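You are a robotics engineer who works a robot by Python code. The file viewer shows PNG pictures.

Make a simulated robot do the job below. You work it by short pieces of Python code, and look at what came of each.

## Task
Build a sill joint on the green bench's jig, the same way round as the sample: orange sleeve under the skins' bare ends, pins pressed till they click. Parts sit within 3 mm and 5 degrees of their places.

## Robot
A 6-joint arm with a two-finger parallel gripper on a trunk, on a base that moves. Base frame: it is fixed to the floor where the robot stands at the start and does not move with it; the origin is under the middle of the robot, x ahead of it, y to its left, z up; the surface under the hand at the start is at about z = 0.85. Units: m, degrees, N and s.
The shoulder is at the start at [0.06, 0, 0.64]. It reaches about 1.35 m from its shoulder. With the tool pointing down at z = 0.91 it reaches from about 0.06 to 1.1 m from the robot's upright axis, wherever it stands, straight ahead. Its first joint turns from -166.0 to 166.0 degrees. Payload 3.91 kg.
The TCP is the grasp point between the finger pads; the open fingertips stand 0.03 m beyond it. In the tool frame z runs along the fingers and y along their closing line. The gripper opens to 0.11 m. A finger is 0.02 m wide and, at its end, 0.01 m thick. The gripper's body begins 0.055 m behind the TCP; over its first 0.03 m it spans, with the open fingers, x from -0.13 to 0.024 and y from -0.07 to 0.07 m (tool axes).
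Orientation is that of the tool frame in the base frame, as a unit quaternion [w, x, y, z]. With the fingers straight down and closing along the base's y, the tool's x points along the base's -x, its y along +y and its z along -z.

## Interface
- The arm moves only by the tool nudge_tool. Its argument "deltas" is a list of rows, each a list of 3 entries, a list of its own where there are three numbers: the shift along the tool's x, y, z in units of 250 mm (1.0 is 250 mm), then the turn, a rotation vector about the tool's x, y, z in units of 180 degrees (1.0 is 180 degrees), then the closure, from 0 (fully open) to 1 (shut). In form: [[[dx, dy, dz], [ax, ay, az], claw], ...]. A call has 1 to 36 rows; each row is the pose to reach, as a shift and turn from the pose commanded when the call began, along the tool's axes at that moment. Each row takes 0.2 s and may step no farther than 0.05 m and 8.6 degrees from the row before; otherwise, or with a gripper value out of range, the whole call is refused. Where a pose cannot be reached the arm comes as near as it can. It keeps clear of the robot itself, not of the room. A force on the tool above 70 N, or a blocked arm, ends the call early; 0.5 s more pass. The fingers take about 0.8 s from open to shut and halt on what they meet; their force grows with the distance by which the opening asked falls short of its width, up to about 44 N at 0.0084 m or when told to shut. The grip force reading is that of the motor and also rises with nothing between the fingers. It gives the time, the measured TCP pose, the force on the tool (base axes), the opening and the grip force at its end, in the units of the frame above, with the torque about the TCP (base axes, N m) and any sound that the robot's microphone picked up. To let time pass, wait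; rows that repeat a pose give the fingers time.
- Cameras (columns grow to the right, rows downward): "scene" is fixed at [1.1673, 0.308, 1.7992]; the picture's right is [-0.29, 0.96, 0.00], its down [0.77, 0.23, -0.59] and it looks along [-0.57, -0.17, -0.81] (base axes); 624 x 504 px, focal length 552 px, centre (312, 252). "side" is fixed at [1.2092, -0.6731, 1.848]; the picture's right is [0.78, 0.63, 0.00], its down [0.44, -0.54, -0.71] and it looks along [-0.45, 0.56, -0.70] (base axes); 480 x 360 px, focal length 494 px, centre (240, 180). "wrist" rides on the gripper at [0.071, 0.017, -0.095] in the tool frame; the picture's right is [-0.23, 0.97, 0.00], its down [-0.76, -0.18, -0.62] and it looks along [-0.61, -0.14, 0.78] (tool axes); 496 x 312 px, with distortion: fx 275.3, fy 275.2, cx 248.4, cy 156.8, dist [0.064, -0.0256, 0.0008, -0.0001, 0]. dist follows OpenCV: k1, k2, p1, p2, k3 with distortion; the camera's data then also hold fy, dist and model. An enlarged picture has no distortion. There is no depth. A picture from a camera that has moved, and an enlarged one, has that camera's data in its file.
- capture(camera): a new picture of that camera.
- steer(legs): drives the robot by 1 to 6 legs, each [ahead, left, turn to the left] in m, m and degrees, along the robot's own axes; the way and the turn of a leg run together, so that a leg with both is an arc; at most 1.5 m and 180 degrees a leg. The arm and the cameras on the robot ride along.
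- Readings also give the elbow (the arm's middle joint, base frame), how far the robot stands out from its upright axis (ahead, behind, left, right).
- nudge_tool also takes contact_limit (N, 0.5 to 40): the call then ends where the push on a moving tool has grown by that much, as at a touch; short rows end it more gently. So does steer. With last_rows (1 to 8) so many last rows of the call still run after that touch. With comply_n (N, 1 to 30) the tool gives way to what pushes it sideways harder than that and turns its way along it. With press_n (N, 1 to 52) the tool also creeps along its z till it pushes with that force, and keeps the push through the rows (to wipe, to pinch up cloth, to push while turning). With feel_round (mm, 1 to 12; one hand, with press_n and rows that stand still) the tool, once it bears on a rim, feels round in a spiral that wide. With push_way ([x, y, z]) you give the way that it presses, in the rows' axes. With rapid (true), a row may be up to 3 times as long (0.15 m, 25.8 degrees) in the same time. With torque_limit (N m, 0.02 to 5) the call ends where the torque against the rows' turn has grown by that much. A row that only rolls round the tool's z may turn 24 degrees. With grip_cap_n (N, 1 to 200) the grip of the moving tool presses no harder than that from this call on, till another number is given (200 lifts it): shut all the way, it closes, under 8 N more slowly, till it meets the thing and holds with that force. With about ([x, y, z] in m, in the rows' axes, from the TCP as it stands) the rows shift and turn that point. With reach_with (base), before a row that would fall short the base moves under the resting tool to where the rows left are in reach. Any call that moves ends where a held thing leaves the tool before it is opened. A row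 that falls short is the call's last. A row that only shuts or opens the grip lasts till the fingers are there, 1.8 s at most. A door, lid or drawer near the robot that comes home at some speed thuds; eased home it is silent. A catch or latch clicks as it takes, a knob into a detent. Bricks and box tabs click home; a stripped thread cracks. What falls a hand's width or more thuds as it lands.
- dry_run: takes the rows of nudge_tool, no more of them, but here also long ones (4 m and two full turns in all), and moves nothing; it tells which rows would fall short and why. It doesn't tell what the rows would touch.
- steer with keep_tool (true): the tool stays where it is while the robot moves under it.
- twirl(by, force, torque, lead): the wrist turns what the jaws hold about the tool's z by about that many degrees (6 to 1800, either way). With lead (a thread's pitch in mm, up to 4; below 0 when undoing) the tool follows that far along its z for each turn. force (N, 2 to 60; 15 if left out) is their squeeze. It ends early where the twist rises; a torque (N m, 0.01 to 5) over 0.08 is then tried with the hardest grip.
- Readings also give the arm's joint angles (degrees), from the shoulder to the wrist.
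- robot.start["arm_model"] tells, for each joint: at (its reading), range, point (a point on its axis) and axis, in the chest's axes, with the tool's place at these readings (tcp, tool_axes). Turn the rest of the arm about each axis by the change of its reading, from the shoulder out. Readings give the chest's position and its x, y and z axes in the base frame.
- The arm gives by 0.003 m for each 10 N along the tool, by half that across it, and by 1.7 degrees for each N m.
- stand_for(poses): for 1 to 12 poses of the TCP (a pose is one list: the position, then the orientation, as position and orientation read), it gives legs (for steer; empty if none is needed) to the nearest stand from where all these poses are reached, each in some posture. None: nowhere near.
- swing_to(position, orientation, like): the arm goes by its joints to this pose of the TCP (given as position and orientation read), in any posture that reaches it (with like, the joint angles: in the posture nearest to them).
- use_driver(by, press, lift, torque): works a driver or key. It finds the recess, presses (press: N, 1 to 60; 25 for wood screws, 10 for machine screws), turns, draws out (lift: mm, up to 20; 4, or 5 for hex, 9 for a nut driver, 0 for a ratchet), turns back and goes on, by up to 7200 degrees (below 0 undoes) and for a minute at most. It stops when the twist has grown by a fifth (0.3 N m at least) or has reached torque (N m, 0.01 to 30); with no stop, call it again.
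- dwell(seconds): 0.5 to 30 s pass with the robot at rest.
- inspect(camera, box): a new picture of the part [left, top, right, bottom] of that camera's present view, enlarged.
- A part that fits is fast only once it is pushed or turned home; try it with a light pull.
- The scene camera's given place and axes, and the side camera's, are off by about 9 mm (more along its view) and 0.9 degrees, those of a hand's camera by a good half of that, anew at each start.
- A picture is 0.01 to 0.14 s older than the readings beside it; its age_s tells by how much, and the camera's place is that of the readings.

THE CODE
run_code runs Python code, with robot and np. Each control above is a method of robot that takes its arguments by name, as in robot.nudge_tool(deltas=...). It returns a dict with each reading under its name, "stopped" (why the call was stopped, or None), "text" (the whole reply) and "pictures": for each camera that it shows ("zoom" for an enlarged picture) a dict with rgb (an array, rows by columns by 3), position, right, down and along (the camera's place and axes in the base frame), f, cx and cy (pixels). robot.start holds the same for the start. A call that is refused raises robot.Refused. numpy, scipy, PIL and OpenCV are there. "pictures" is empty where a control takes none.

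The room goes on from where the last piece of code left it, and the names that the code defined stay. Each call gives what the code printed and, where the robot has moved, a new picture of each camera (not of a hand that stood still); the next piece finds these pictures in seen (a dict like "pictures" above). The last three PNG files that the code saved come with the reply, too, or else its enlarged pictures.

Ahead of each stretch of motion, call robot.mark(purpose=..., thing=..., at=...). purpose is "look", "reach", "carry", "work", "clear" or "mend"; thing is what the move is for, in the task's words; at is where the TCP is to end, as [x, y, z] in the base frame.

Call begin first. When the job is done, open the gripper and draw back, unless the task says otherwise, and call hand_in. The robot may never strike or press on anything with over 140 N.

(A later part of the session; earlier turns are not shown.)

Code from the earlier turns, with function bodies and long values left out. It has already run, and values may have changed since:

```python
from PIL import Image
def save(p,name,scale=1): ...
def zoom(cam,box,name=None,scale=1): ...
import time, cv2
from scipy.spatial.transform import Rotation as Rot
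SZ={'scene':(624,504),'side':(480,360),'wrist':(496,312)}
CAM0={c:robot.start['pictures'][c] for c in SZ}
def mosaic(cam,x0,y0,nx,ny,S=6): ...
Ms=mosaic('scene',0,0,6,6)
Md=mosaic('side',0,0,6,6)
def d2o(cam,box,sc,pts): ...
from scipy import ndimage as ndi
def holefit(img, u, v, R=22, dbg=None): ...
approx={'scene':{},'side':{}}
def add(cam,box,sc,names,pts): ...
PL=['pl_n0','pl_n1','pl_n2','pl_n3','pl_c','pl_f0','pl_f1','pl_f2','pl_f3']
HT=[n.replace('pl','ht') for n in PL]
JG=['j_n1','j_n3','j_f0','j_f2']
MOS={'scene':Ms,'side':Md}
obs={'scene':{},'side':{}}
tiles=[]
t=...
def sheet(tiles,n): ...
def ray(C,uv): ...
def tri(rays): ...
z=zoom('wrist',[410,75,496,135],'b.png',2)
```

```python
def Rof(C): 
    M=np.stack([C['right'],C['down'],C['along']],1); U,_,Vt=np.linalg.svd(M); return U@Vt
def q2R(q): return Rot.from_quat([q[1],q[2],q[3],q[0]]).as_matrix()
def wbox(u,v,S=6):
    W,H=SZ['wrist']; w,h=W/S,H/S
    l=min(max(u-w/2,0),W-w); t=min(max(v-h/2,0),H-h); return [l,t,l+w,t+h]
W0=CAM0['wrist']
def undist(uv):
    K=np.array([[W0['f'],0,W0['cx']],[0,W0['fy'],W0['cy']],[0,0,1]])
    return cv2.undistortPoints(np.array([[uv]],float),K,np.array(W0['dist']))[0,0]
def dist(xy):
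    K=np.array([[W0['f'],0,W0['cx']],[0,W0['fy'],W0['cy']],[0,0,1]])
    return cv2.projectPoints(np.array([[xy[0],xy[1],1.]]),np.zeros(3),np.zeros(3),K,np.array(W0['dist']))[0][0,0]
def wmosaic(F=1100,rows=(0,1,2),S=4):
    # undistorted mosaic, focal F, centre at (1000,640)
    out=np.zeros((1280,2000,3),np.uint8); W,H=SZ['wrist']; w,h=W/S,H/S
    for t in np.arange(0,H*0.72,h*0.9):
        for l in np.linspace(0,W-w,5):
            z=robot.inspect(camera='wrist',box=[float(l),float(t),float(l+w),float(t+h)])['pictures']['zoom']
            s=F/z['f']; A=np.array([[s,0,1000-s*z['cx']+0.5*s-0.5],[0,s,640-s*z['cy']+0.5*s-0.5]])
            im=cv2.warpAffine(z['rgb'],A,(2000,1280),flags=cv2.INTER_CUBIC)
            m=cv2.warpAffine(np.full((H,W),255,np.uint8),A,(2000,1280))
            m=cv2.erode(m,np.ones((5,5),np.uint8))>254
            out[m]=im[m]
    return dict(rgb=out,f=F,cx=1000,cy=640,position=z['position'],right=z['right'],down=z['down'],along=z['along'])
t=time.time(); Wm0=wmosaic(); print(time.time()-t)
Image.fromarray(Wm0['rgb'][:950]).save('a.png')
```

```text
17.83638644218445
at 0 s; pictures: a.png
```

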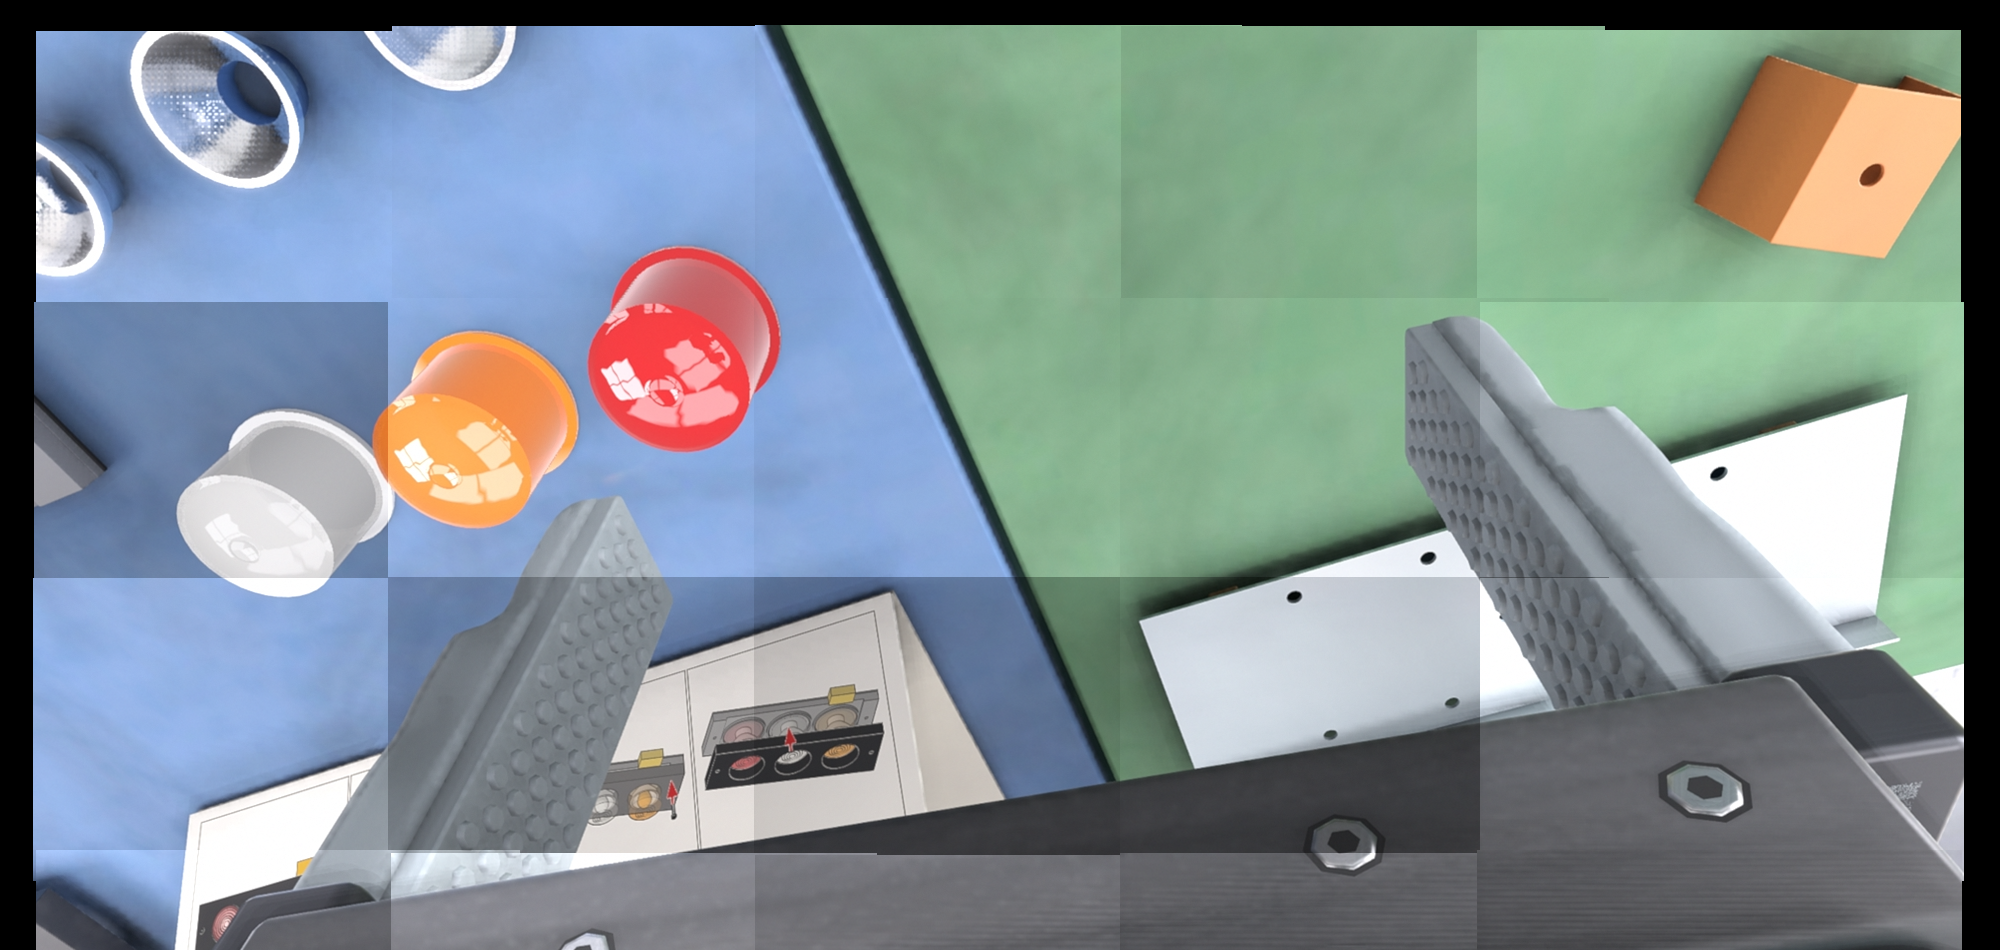

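```python
def crops(img,pts,half=24,sc=5,n=5,name='a.png'):
    T=[]
    for nm,(u,v) in pts.items():
        x0,y0=int(round(u))-half,int(round(v))-half
        pad=cv2.copyMakeBorder(img,half*2,half*2,half*2,half*2,cv2.BORDER_CONSTANT)
        t=cv2.resize(pad[y0+2*half:y0+4*half,x0+2*half:x0+4*half],None,fx=sc,fy=sc,interpolation=cv2.INTER_CUBIC)
        cx,cy=int((u-x0)*sc),int((v-y0)*sc)
        for a,b in[((-14,0),(-4,0)),((4,0),(14,0)),((0,-14),(0,-4)),((0,4),(0,14))]:
            cv2.line(t,(cx+a[0],cy+a[1]),(cx+b[0],cy+b[1]),(255,0,255),1)
        cv2.putText(t,f'{nm} {u:.1f},{v:.1f}',(2,12),0,0.42,(0,0,255),1); t[-1]=0;t[:,-1]=0;T.append(t)
    Image.fromarray(sheet(T,n)).save(name)
S6={}
def a6(cam,box,sc,d):
    return {n:tuple(np.array(p)*6) for n,p in zip(d,d2o(cam,box,sc,list(d.values())))}
ps={}
ps.update(a6('scene',[205,200,425,310],1,{'pg_n0':(199,174),'pg_n2':(358,193),'pg_f1':(258,283),'pg_f3':(426,305),'pg_c':(309,201),'jb_0':(55,227),'jb_1':(569,291)}))
ps.update(a6('scene',[100,195,210,265],1.5,{'pin0':(146,216),'pin1':(314,237),'pin2':(483,257),'pin3':(653,277)}))
ps.update({'plc_n0':(341,2086),'plc_n1':(1353,2231),'plt_0':(143,2436),'plt_1':(1241,2603)})
ps.update(a6('scene',[180,275,260,345],1.5,{'slt_a':(452,199),'slt_b':(629,320),'slt_c':(441,519),'slt_d':(261,395),'slf_b':(677,457),'slf_c':(495,652),'slf_d':(280,500)}))
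crops(Ms,ps,name='a.png',n=6,half=20)
pd={}
pd.update(a6('side',[170,110,290,220],2,{'pg_n0':(274,387),'pg_n2':(423,231),'pg_f1':(526,379),'pg_f3':(662,225),'pg_c':(471,230),'jb_0':(229,617)}))
pd.update({'pin3':(1012,1238),'pin2':(949,1303),'pin1':(886,1372),'pin0':(819,1442)})
pd.update(a6('side',[220,215,350,360],1.5,{'plc_n0':(161,399),'plc_n1':(404,40),'plt_1':(566,94),'plt_0':(340,482)}))
pd.update(a6('side',[225,145,325,240],2,{'slt_a':(215,484),'slt_b':(317,437),'slt_c':(395,528),'slt_d':(290,577),'slf_a':(203,571),'slf_c':(402,602),'slf_d':(277,661)}))
crops(Md,pd,name='b.png',n=6,half=20)
pw={'plc_n0':(1140,622),'plc_n1':(1907,395),'plt_1':(1899,638),'slt_a':(1858,84),'slt_d':(1772,242),'slt_c':(1885,258),'slf_a':(1768,56),'slf_d':(1696,202),'fR+':(1406,329),'fR-':(1407,457),'fL+':(618,497),'fL-':(673,599)}
crops(Wm0['rgb'],pw,name='c.png',n=6,half=20)
```

```text
at 0 s; pictures: a.png, b.png, c.png
```

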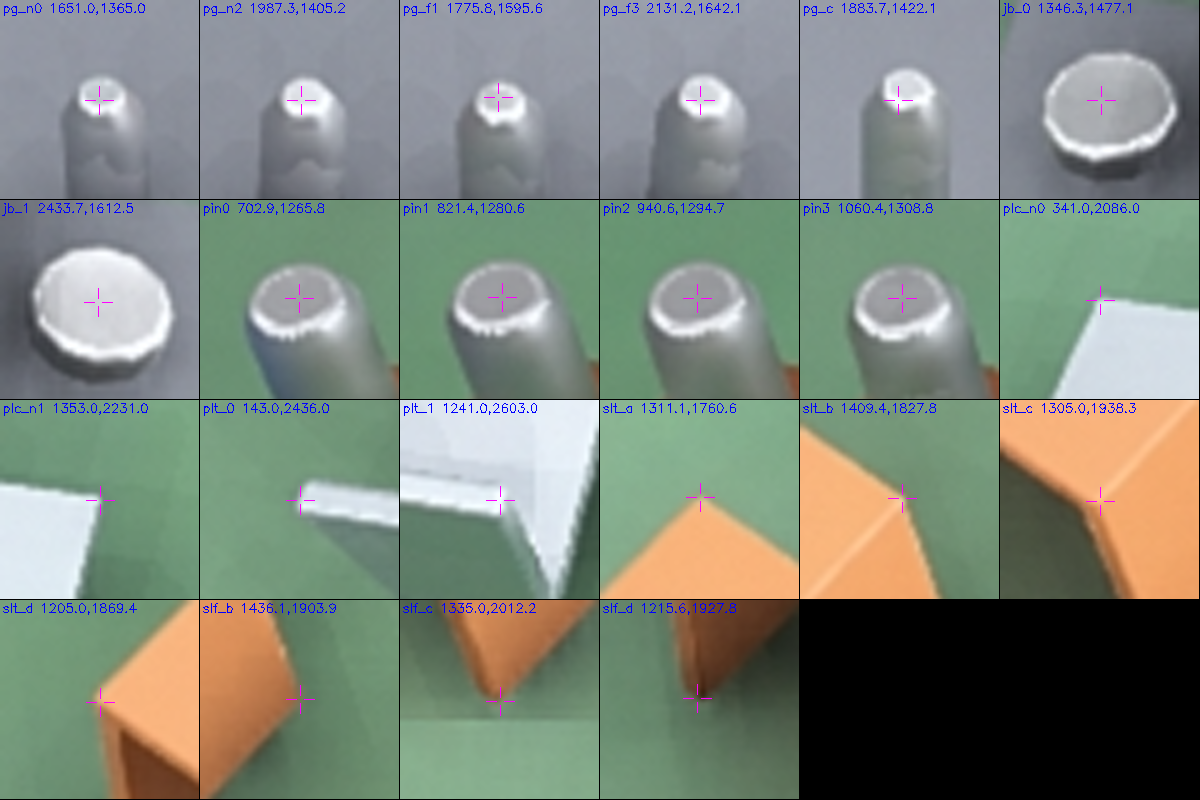

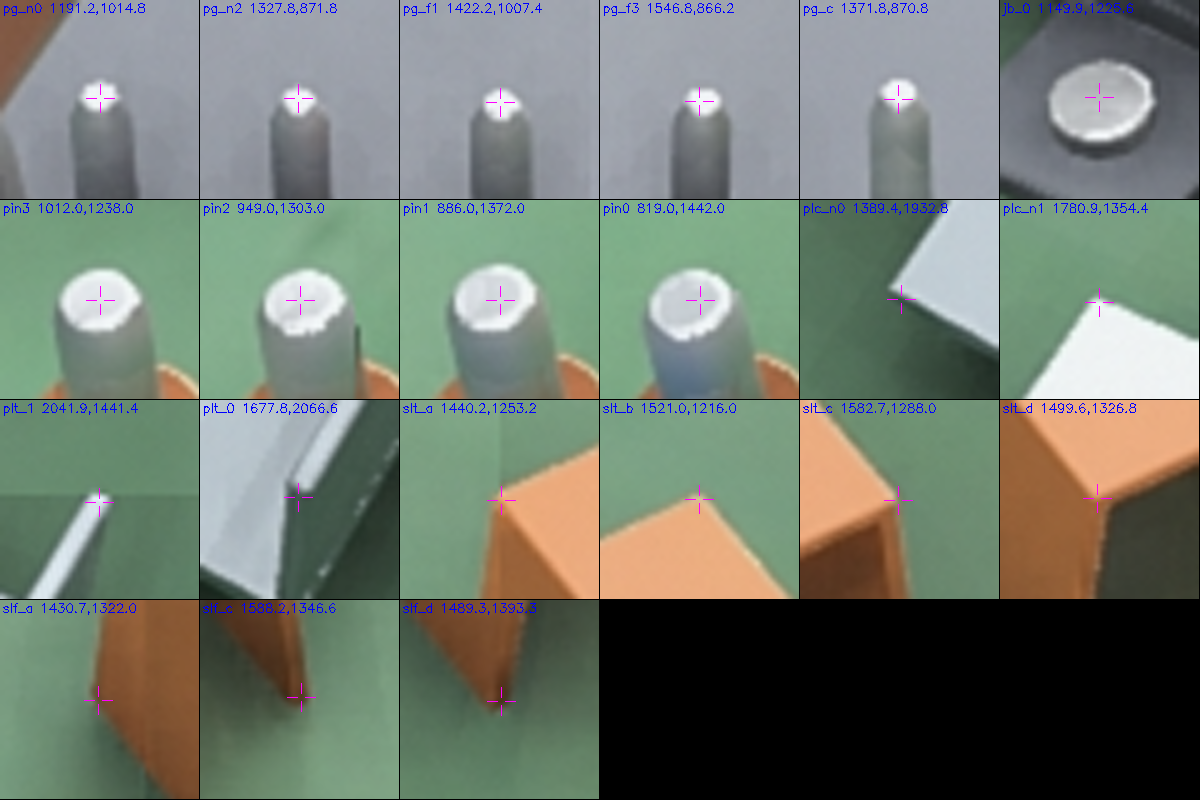

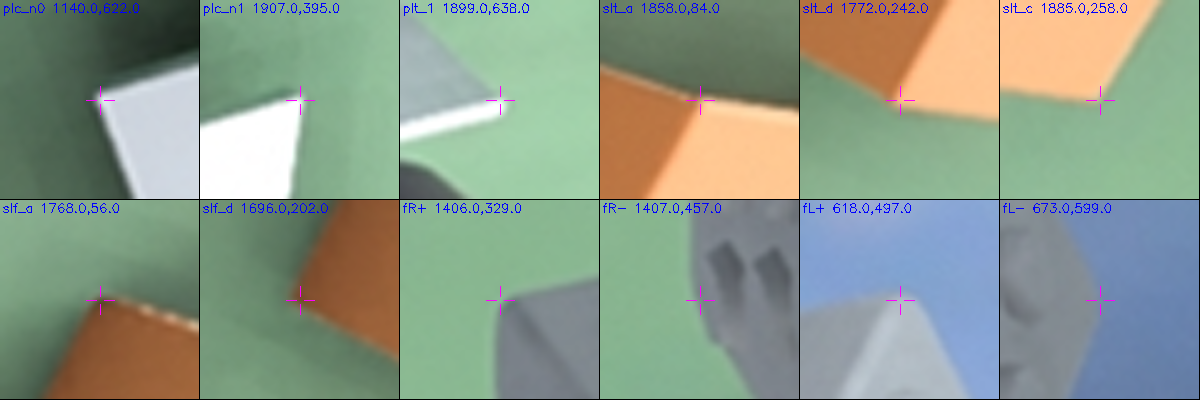

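```python
ps.update({'pg_n0':(1651.6,1364.2),'pg_n2':(1988.3,1404.6),'pg_f1':(1776.2,1596.6),'pg_f3':(2132.0,1641.3),'pg_c':(1885.7,1419.9),'jb_0':(1348.1,1478.1),'pin0':(702.7,1265.4),'pin1':(821.2,1280.0),'pin2':(940.6,1293.9),'pin3':(1060.4,1308.6),'plc_n0':(340.8,2085.2),'plc_n1':(1353.2,2230.6),'plt_0':(143.6,2434),'plt_1':(1241.8,2603.6),'slt_d':(1204,1868.5)})
pd.update({'pg_n0':(1191.0,1014.2),'pg_n2':(1328,872),'pg_f1':(1422.4,1007.6),'pg_f3':(1547.6,866.0),'pg_c':(1371.8,869.4),'jb_0':(1150.3,1226.4),'pin3':(1011.8,1237.6),'pin2':(949.8,1302.8),'pin1':(884.8,1371.2),'pin0':(817,1442.4),'plc_n0':(1387,1930.8),'plc_n1':(1780.7,1353.2),'plt_1':(2042.5,1440),'plt_0':(1678,2065),'slt_a':(1439.7,1252.6),'slt_b':(1520.8,1215),'slt_c':(1582.3,1287.8),'slt_d':(1499.8,1327)})
pw.update({'plc_n0':(1139.2,621.2),'plc_n1':(1907.6,393.6),'plt_1':(1900.2,639.4),'slt_d':(1771.4,243.2),'slt_c':(1885.2,258.8)})
for n,p in {'sl_c':(1871,174),'pl_n0':(1294,597),'pl_n1':(1428,558),'pl_n3':(1718,473),'pl_f0':(1330,734),'pl_f1':(1452,703)}.items():
    pw[n]=tuple(holefit(Wm0['rgb'],*p,R=20 if n=='sl_c' else 14)[0])
OBS=[]  # (cam, R_given, p_given, name, xy, sigma)
def addobs(cam,C,name,uv,sig=None):
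    xy=np.array([(uv[0]-C['cx'])/C['f'],(uv[1]-C['cy'])/C['f']])
    OBS.append((cam,Rof(C),np.array(C['position']),name,xy,sig or (0.0008 if cam=='wrist' else 0.0003)))
for c in obs:
    for n,p in obs[c].items(): addobs(c,CAM0[c],n,p)
for n in ps:
    if n in pd and not n.startswith('slf'): addobs('scene',CAM0['scene'],n,np.array(ps[n])/6); addobs('side',CAM0['side'],n,np.array(pd[n])/6)
for n in pw:
    if not n.startswith(('f','slf')): addobs('wrist',Wm0,n,pw[n])
# nominal hand-eye
Rt0=q2R(robot.start['orientation']); pt0=np.array(robot.start['position'])
HE_R=Rt0.T@Rof(W0); HE_p=Rt0.T@(W0['position']-pt0); print(HE_R,HE_p)
from scipy.optimize import least_squares
CAL={c:np.zeros(6) for c in SZ}
def corr(cam,R,p,cal=None):
    d=(cal or CAL)[cam]; return R@Rot.from_rotvec(d[3:]).as_matrix(), p+R@d[:3]
def tc(cam,C):
    R,p=corr(cam,Rof(C),np.array(C['position'])); D=dict(C); D.update(position=p,right=R[:,0],down=R[:,1],along=R[:,2]); return D
def proj(C,P):
    q=(np.asarray(P)-C['position'])@Rof(C); return np.stack([C['cx']+C['f']*q[...,0]/q[...,2],C['cy']+C['f']*q[...,1]/q[...,2]],-1)
def onz(C,uv,z):
    o,d=ray(C,uv); return o+d*(z-o[2])/d[2]
LEVEL=[[n for n in PL],[n for n in HT if n!='ht_c']+['rd_f0','rd_f1','bk_f0','bk_f1'],JG,['pg_n0','pg_n2','pg_f1','pg_f3'],['pin0','pin1','pin2','pin3'],['slt_a','slt_b','slt_c','slt_d']]
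PTS={}
EXTRA=[]
def BA(verbose=True):
    names=sorted({o[3] for o in OBS if sum(1 for k in OBS if k[3]==o[3])>=2}); ix={n:i for i,n in enumerate(names)}
    O=[o for o in OBS if o[3] in ix]
    for n in names:
        if n not in PTS:
            rs=[]
            for cam,R,p,nm,xy,s in O:
                if nm==n:
                    R2,p2=corr(cam,R,p); d=R2@np.array([*xy,1]); rs.append((p2,d/np.linalg.norm(d)))
            PTS[n]=tri(rs)[0]
    cams=list(SZ); ci=np.array([cams.index(o[0]) for o in O]); Rg=np.array([o[1] for o in O]); pg=np.array([o[2] for o in O]); pi=np.array([ix[o[3]] for o in O]); XY=np.array([o[4] for o in O]); SG=np.array([o[5] for o in O])
    def res(x):
        cal=x[:18].reshape(3,6); P=x[18:].reshape(-1,3)
        dR=Rot.from_rotvec(cal[:,3:]).as_matrix()
        q=np.einsum('nij,ni->nj',Rg,P[pi]-pg)-cal[ci,:3]; q=np.einsum('nij,ni->nj',dR[ci],q)
        r=[((q[:,:2]/q[:,2:]-XY)/SG[:,None]).ravel()]
        for k,c in enumerate(cams):
            s=0.55 if c=='wrist' else 1
            r.append(cal[k]/(s*np.array([.005,.005,.009,.009,.009,.009])))
        for L in LEVEL:
            z=np.array([P[ix[n],2] for n in L if n in ix]); r.append((z-z.mean())/0.0005)
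        for fn in EXTRA: r.append(np.atleast_1d(fn(dict(zip(cams,cal)),lambda n:P[ix[n]])))
        return np.concatenate(r)
    x0=np.concatenate([CAL[c] for c in cams]+[PTS[n] for n in names])
    s=least_squares(res,x0,x_scale=0.001,loss='soft_l1',f_scale=2)
    for k,c in enumerate(cams): CAL[c]=s.x[6*k:6*k+6]
    for n in names: PTS[n]=s.x[18+3*ix[n]:21+3*ix[n]]
    cov=np.linalg.inv(s.jac.T@s.jac); sd=np.sqrt(np.diag(cov))
    r=s.fun[:2*len(O)].reshape(-1,2)
    if verbose:
        for k,c in enumerate(cams): print(c,CAL[c][:3]*1000,np.degrees(CAL[c][3:]),'rms',np.sqrt((r[ci==k]**2).mean()).round(2),'sd',(sd[6*k:6*k+3]*1000).round(1))
        print('worst',[(O[i][0],O[i][3],r[i].round(1)) for i in np.argsort(-np.linalg.norm(r,axis=1))[:5]])
    return {n:sd[18+3*ix[n]:21+3*ix[n]]*1000 for n in names}
sd=BA()
for n in PTS: print(n,PTS[n],sd[n].round(1))
for n in ['fR+','fR-','fL+','fL-']:
    o,d=ray(tc('wrist',Wm0),pw[n]); o=Rt0.T@(o-pt0); d=Rt0.T@d
    y=0.0552 if 'R' in n else -0.0552
    print(n,o+d*(y-o[1])/d[1], o+d*(0.03-o[2])/d[2])
```

```text
[[-0.2283 -0.7607 -0.6076]
 [ 0.9736 -0.1776 -0.1436]
 [ 0.0013 -0.6244  0.7811]] [ 0.0703  0.0187 -0.0954]
scene [ 5.4386  1.6198 10.7481] [-0.0955  0.6853  0.3947] rms 0.18 sd [4.3 4.  6.5]
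side [3.4424 4.8607 3.9582] [-0.4304 -0.175   0.2833] rms 0.23 sd [3.7 4.  6.8]
wrist [-1.6259  1.1371 -7.8499] [0.2074 0.1566 0.2827] rms 0.77 sd [2.6 2.7 4. ]
worst [('wrist', 'pl_f0', array([-0.4, -3.5])), ('side', 'pl_f0', array([ 0.9, -0.3])), ('wrist', 'slt_c', array([ 0. , -0.9])), ('scene', 'slt_c', array([-0.8,  0.5])), ('side', 'slt_a', array([-0.7, -0.5]))]
bk_f0 [0.7291 0.1621 0.8483] [3.7 3.9 4.8]
bk_f1 [0.7389 0.2211 0.8481] [3.8 4.2 4.8]
ht_c [0.6412 0.4576 0.8728] [4.2 5.7 4.8]
ht_f0 [0.6971 0.3742 0.8483] [4.  5.2 4.8]
ht_f1 [0.69   0.4334 0.8483] [4.2 5.6 4.9]
ht_f2 [0.683  0.4926 0.8482] [4.3 6.  4.9]
ht_f3 [0.6759 0.5518 0.8482] [4.4 6.4 4.9]
ht_n0 [0.6064 0.3634 0.8482] [4.1 5.2 4.9]
ht_n1 [0.5993 0.4226 0.8482] [4.2 5.6 4.9]
ht_n2 [0.5923 0.4817 0.8482] [4.4 6.  4.9]
ht_n3 [0.5852 0.5409 0.8482] [4.5 6.4 4.9]
j_f0 [0.572  0.0535 0.8639] [3.6 3.6 4.8]
j_f2 [0.5563 0.1716 0.8639] [3.8 4.1 4.8]
j_n1 [0.4736 0.1006 0.8638] [3.9 3.9 4.9]
j_n3 [0.4579 0.2187 0.8638] [4.1 4.5 4.9]
jb_0 [ 0.54   -0.0529  0.8526] [3.7 3.3 4.9]
pg_c [0.5149 0.1361 0.9235] [3.8 4.  4.6]
pg_f1 [0.5642 0.1126 0.8798] [3.7 3.8 4.8]
pg_f3 [0.5484 0.2307 0.8798] [3.9 4.4 4.8]
pg_n0 [0.4815 0.0415 0.8797] [3.8 3.6 4.8]
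pg_n2 [0.4658 0.1596 0.8797] [4.  4.2 4.8]
pin0 [ 0.568  -0.2655  0.9294] [3.5 2.9 4.6]
pin1 [ 0.5626 -0.2241  0.9295] [3.5 2.9 4.6]
pin2 [ 0.5571 -0.1827  0.9295] [3.5 2.9 4.6]
pin3 [ 0.5516 -0.1415  0.9295] [3.5 3.  4.6]
pl_c [ 0.8862 -0.0952  0.8626] [3.7 2.9 4.6]
pl_f0 [ 0.9434 -0.1776  0.8629] [3.8 2.8 4.6]
pl_f1 [ 0.9354 -0.1187  0.8623] [3.8 2.9 4.6]
pl_f2 [ 0.9275 -0.0596  0.8625] [3.8 3.  4.6]
pl_f3 [ 0.9197 -0.0006  0.8625] [3.9 3.2 4.6]
pl_n0 [ 0.8526 -0.1898  0.8624] [3.6 2.8 4.6]
pl_n1 [ 0.8448 -0.1307  0.8624] [3.6 2.8 4.6]
pl_n2 [ 0.837  -0.0717  0.8625] [3.6 3.  4.7]
pl_n3 [ 0.8292 -0.0126  0.8624] [3.6 3.1 4.7]
plc_n0 [ 0.8498 -0.2604  0.8624] [3.6 2.8 4.6]
plc_n1 [0.8081 0.0548 0.8624] [3.6 3.4 4.7]
plt_0 [ 0.967  -0.2446  0.8804] [3.9 2.9 4.5]
plt_1 [0.9253 0.0701 0.8802] [3.9 3.4 4.6]
rd_f0 [0.4809 0.5056 0.8481] [4.7 6.2 4.9]
rd_f1 [0.4745 0.5648 0.8482] [4.9 6.7 4.9]
sl_c [0.7027 0.0018 0.889 ] [3.4 3.2 4.6]
slt_a [ 0.6722 -0.0091  0.8888] [3.4 3.2 4.6]
slt_b [0.6868 0.0297 0.8891] [3.5 3.3 4.6]
slt_c [0.733  0.0128 0.8893] [3.5 3.2 4.6]
slt_d [ 0.7186 -0.0263  0.8892] [3.4 3.1 4.6]
fR+ [0.0093 0.0552 0.0291] [0.0089 0.0554 0.03  ]
fR- [-0.0092  0.0552  0.0291] [-0.0097  0.0555  0.03  ]
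fL+ [ 0.0058 -0.0552  0.0373] [ 0.0094 -0.0514  0.03  ]
fL- [-0.0136 -0.0552  0.0377] [-0.0088 -0.0511  0.03  ]
at 0 s; pictures: none, as the robot has not moved
```

```python
RD=np.diag([-1.,1,-1])
def Ry(psi): return Rot.from_euler('z',psi,degrees=True).as_matrix()@RD
ST={'p':np.array(robot.start['position']),'R':Ry(0),'c':0.0,'psi':0.0,'tilt':np.zeros(3)}
LAST=robot.start
def Rfull(psi,tilt): return Rot.from_rotvec(np.radians(tilt)).as_matrix()@Ry(psi)
def plan(wps,vmax=0.042,wmax=7.8,acc=0.014,blend=0.05,vend=None):
    # wps: dicts with p, psi, c, tilt (each optional); corners are rounded
    K=[np.r_[ST['p'],ST['psi'],ST['c'],ST['tilt']]]
    for w in wps:
        k=K[-1].copy()
        if 'p' in w:k[:3]=w['p']
        if 'psi' in w:k[3]=w['psi']
        if 'c' in w:k[4]=w['c']
        if 'tilt' in w:k[5:]=w['tilt']
        K.append(k)
    def L(a,b): return max(np.linalg.norm((b-a)[:3]),np.linalg.norm((b-a)[[3,5,6,7]])*vmax/wmax,abs(b[4]-a[4])*vmax/0.22,1e-9)
    D=[K[0]]
    for i in range(1,len(K)-1):
        b=wps[i-1].get('blend',blend)
        f0=min(0.5,b/L(K[i-1],K[i])); f1=min(0.5,b/L(K[i],K[i+1]))
        if i==1: f0=min(0.9,b/L(K[i-1],K[i]))
        if i==len(K)-2: f1=min(0.9,b/L(K[i],K[i+1]))
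        A=K[i]+(K[i-1]-K[i])*f0; B=K[i]+(K[i+1]-K[i])*f1
        for t in np.linspace(0,1,20): D.append((1-t)**2*A+2*t*(1-t)*K[i]+t*t*B)
    D.append(K[-1]); D=np.array(D)
    s=np.r_[0,np.cumsum([L(a,b) for a,b in zip(D[:-1],D[1:])])]; T=s[-1]
    n=1
    while True:
        v=np.array([min(vmax,acc*(i+0.6),acc*(n-i-0.4)) for i in range(n)])
        if v.sum()>=T: break
        n+=1
    ss=np.cumsum(v)*T/v.sum()
    return np.stack([np.interp(ss,s,D[:,j]) for j in range(8)],1)
def rows_of(P):
    out=[]
    for k in P:
        R=Rfull(k[3],k[5:]); d=ST['R'].T@(k[:3]-ST['p'])/0.25; a=Rot.from_matrix(ST['R'].T@R).as_rotvec()/np.pi
        out.append([[float(x) for x in d],[float(x) for x in a],float(np.clip(k[4],0,1))])
    return out
def psi_of(R): return np.degrees(np.arctan2(-R[0,1],R[1,1]))
LOG=[]
def report(r):
    global LAST; LAST=r
    R=q2R(r['orientation']); LOG.append((ST['p'].copy(),ST['R'].copy(),r))
    print('t',r['t'],'pos',r['position'],'meas-cmd mm',((np.array(r['position'])-ST['p'])*1000).round(1),'rot err',np.degrees(Rot.from_matrix(R@ST['R'].T).as_rotvec()).round(2),'F',r['wrist_force'],'M',r['moment'],'w',r['grip_width'],'gf',r['gripper_force'],'stopped',r['stopped'])
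    ex=[k for k in r if k not in robot.start and k!='pictures']
    if ex or r['stopped']: print({k:r[k] for k in ex}); print(r['text'])
def run(P,**kw):
    assert len(P)<=36,len(P)
    r=robot.nudge_tool(deltas=rows_of(P),**kw); k=P[-1]
    ST.update(p=k[:3].copy(),psi=k[3],c=k[4],tilt=k[5:].copy(),R=Rfull(k[3],k[5:]))
    report(r); return r
def go(wps,kw={},**pk): return run(plan(wps,**pk),**kw)
lip=(PTS['plt_0']+PTS['plt_1'])/2
d=PTS['plt_1']-PTS['plt_0']; psi_pl=np.degrees(np.arctan2(d[1],d[0])); print(lip,psi_pl)
P=plan([dict(p=[lip[0],lip[1],1.03],psi=psi_pl,c=0.70,blend=0.12),dict(p=[lip[0],lip[1],0.95])])
print(len(P)); print(P[:,:5])
print(robot.dry_run(deltas=rows_of(P))['text'])
```

```text
[ 0.9462 -0.0872  0.8803] 97.54197225408058
17
[[ 0.6153 -0.2695  1.1602  1.4925  0.0107]
 [ 0.629  -0.2619  1.1548  5.4724  0.0393]
 [ 0.6513 -0.2496  1.146  11.9399  0.0857]
 [ 0.677  -0.2355  1.1359 19.4023  0.1392]
 [ 0.7027 -0.2213  1.1258 26.8647  0.1928]
 [ 0.7284 -0.2072  1.1157 34.3271  0.2463]
 [ 0.7541 -0.193   1.1056 41.7895  0.2999]
 [ 0.7798 -0.1788  1.0954 49.2519  0.3535]
 [ 0.8055 -0.1647  1.0853 56.7143  0.407 ]
 [ 0.8312 -0.1505  1.0752 64.1767  0.4606]
 [ 0.8569 -0.1364  1.0651 71.6391  0.5141]
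 [ 0.8826 -0.1222  1.0544 79.1015  0.5677]
 [ 0.9084 -0.108   1.0384 86.564   0.6212]
 [ 0.9326 -0.0947  1.0112 93.5904  0.6716]
 [ 0.9443 -0.0882  0.9793 97.0026  0.6961]
 [ 0.9462 -0.0872  0.958  97.5417  0.7   ]
 [ 0.9462 -0.0872  0.95   97.542   0.7   ]]
every row is in reach
at 0 s; pictures: scene, wrist, side
```

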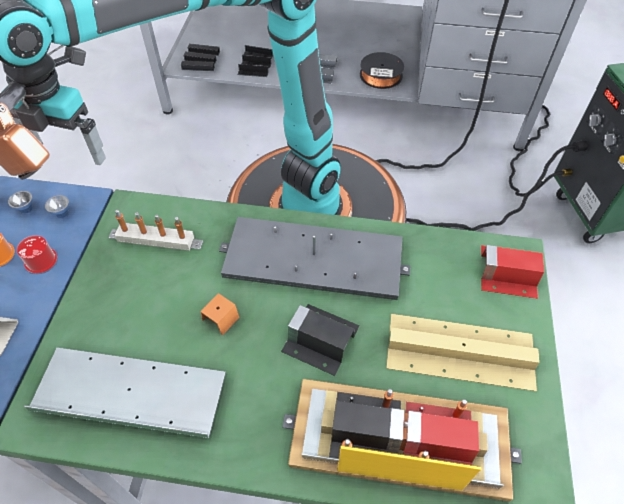

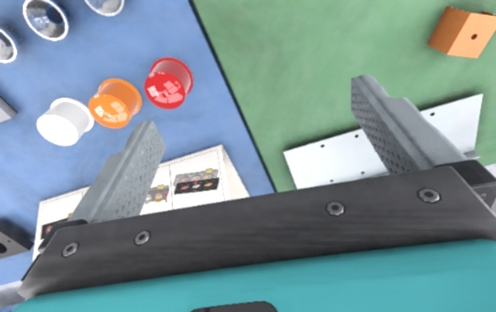

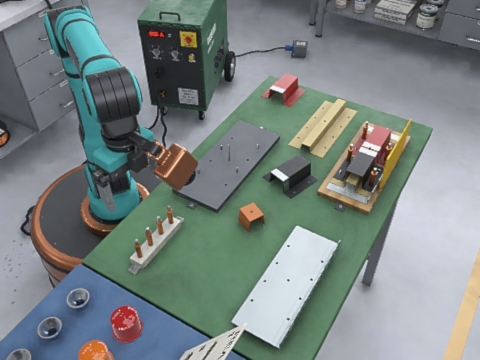

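```python
robot.mark(purpose='reach',thing='silver base plate',at=[float(lip[0]),float(lip[1]),0.896])
r=run(P)
print(r['joint angles'],r['robot x, y, heading'],r['chest position'])
C=r['pictures']['wrist']; Rt=q2R(r['orientation']); pt=np.array(r['position'])
print(Rt.T@Rof(C),Rt.T@(C['position']-pt))
Wm1=wmosaic(); Image.fromarray(Wm1['rgb'][:950]).save('a.png')
```

```text
t 5.0 pos [0.9461, -0.0866, 0.9523] meas-cmd mm [-0.1  0.6  2.3] rot err [ 0.09 -0.08  0.16] F [0.0, 0.0, 0.8] M [-0.01, -0.03, 0.01] w 0.0331 gf 0.0 stopped None
{"joints allow a turn about the tool's z of": [270.0, -70.0]}
t: 5.0
position: [0.9461, -0.0866, 0.9523]
orientation: [-0.001, 0.753, -0.658, 0.0]
wrist_force: [0.0, 0.0, 0.8]
moment: [-0.01, -0.03, 0.01]
grip_width: 0.0331
gripper_force: 0.0
joint angles: [5.6, 29.9, 0.0, 61.6, 0.1, 88.2, -103.3]
elbow: [0.3921, -0.0347, 1.1298]
joints allow a turn about the tool's z of: [270.0, -70.0]
robot x, y, heading: [-0.0042, 0.0015, 0.1]
stands out: [1.005, 0.304, 0.305, 0.305]
chest position: [0.0639, -0.0001, 0.6405]
chest axes: [[1.0, 0.0, -0.0054], [0.0, 1.0, 0.0004], [0.0054, -0.0004, 1.0]]
[5.6, 29.9, 0.0, 61.6, 0.1, 88.2, -103.3] [-0.0042, 0.0015, 0.1] [0.0639, -0.0001, 0.6405]
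Traceback (most recent call last):
  File "code13", line 5, in <module>
    C=r['pictures']['wrist']; Rt=q2R(r['orientation']); pt=np.array(r['position'])
      ~~~~~~~~~~~~~^^^^^^^^^
KeyError: 'wrist'
at 5 s; pictures: scene, wrist, side
```

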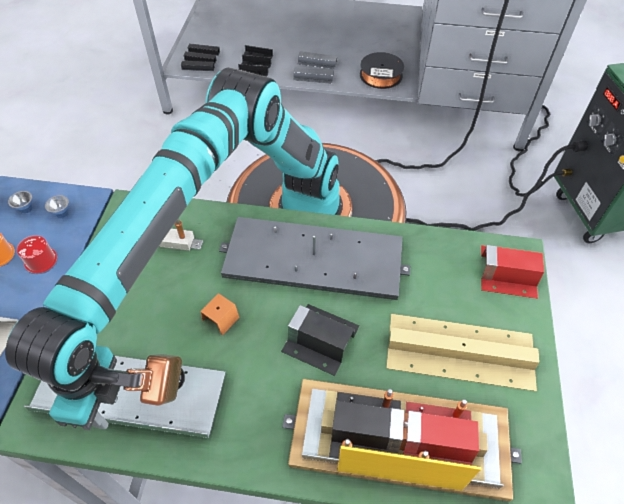

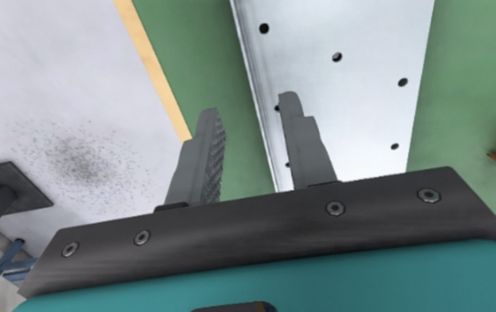

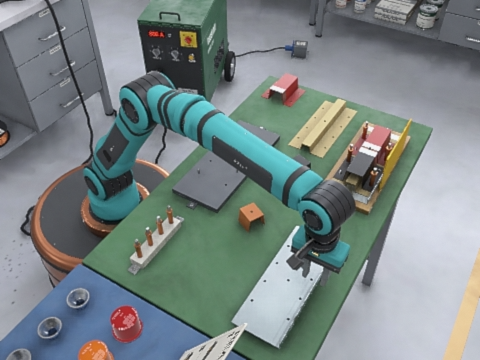

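```python
def report(r):
    global LAST; LAST=r
    R=q2R(r['orientation']); LOG.append((ST['p'].copy(),ST['R'].copy(),r))
    print('t',r['t'],'pos',r['position'],'meas-cmd mm',((np.array(r['position'])-ST['p'])*1000).round(1),'rot err',np.degrees(Rot.from_matrix(R@ST['R'].T).as_rotvec()).round(2),'F',r['wrist_force'],'M',r['moment'],'w',r['grip_width'],'gf',r['gripper_force'],'stopped',r['stopped'])
    ex=[k for k in r if k not in robot.start and k!='pictures' and not k.startswith('joints allow')]
    if ex: print({k:r[k] for k in ex})
    if r['stopped']: print(r['text'].split('position')[0])
C=seen['wrist']; Rt=q2R(r['orientation']); pt=np.array(r['position'])
print(Rt.T@Rof(C),Rt.T@(C['position']-pt))
Wm1=wmosaic(); im=Wm1['rgb'].copy()
T=tc('wrist',Wm1)
for n,p in PTS.items():
    u=proj(T,p)
    if 0<u[0]<2000 and 0<u[1]<950: cv2.circle(im,(int(u[0]),int(u[1])),3,(255,0,255),-1); cv2.putText(im,n,(int(u[0])+20,int(u[1])),0,0.7,(255,0,255),2)
Image.fromarray(im[:950]).save('a.png')
```

```text
[[-0.2276 -0.7612 -0.6073]
 [ 0.9737 -0.1782 -0.1417]
 [-0.0003 -0.6236  0.7818]] [ 0.0701  0.0171 -0.096 ]
at 5 s; pictures: a.png
```

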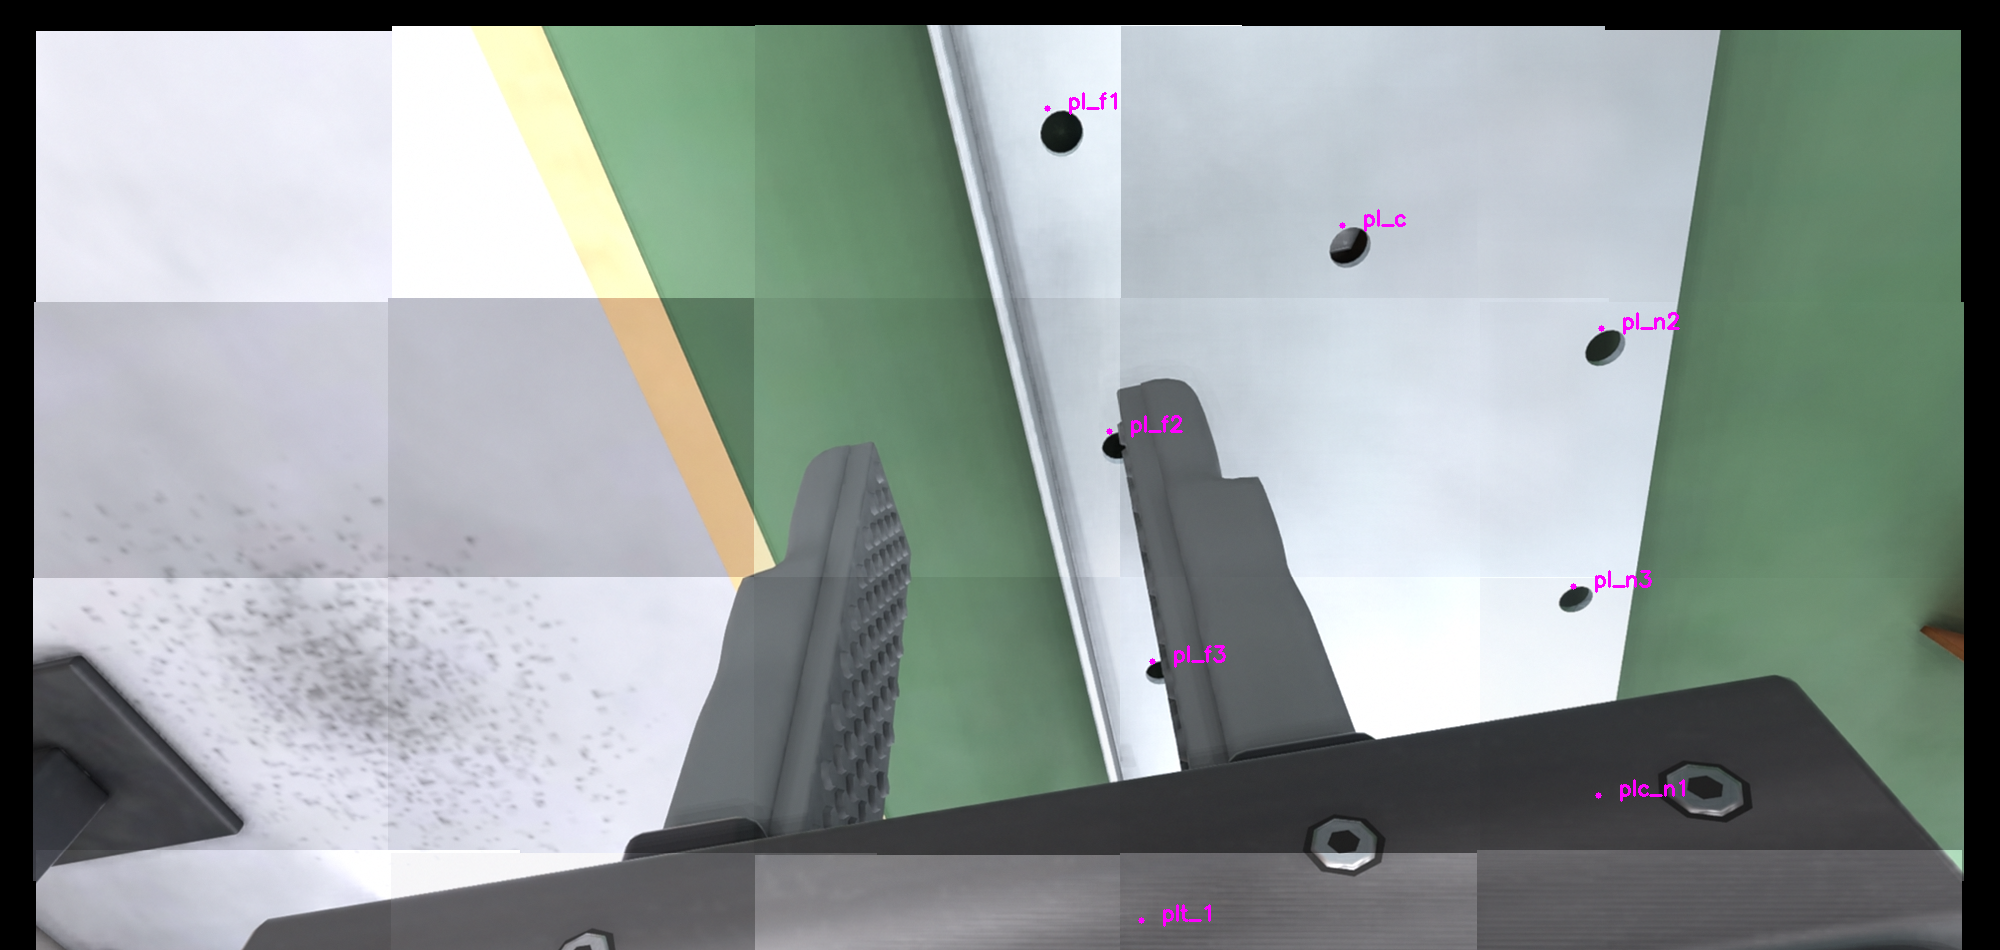

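```python
pw1={}
for n,p in {'pl_f1':(1061,132),'pl_c':(1349,247),'pl_n2':(1604,347),'pl_n3':(1575,599)}.items():
    c,ax,an=holefit(Wm1['rgb'],*p,R=32); pw1[n]=tuple(c); print(n,c,ax)
pw1.update({'fR+':(1117,390),'fL+':(873,442),'fL-':(910,552)})
crops(Wm1['rgb'],pw1,half=30,sc=4,n=4,name='a.png')
crops(Wm0['rgb'],{k:pw[k] for k in ['pl_f0','pl_f1','pl_n0','pl_n1','pl_n3','sl_c']},half=30,sc=4,n=3,name='b.png')
zs=zoom('scene',[40,375,144,459],'c.png',1.5)
```

```text
pl_f1 [1061.6897  132.1585] (40.63443374633789, 43.00651550292969)
pl_c [1348.9932  246.0055] (31.394514083862305, 42.98072814941406)
pl_n2 [1603.8961  347.9183] (28.513608932495117, 41.58956527709961)
pl_n3 [1575.482  599.242] (22.109285354614258, 34.28141403198242)
at 5 s; pictures: a.png, b.png, c.png
```

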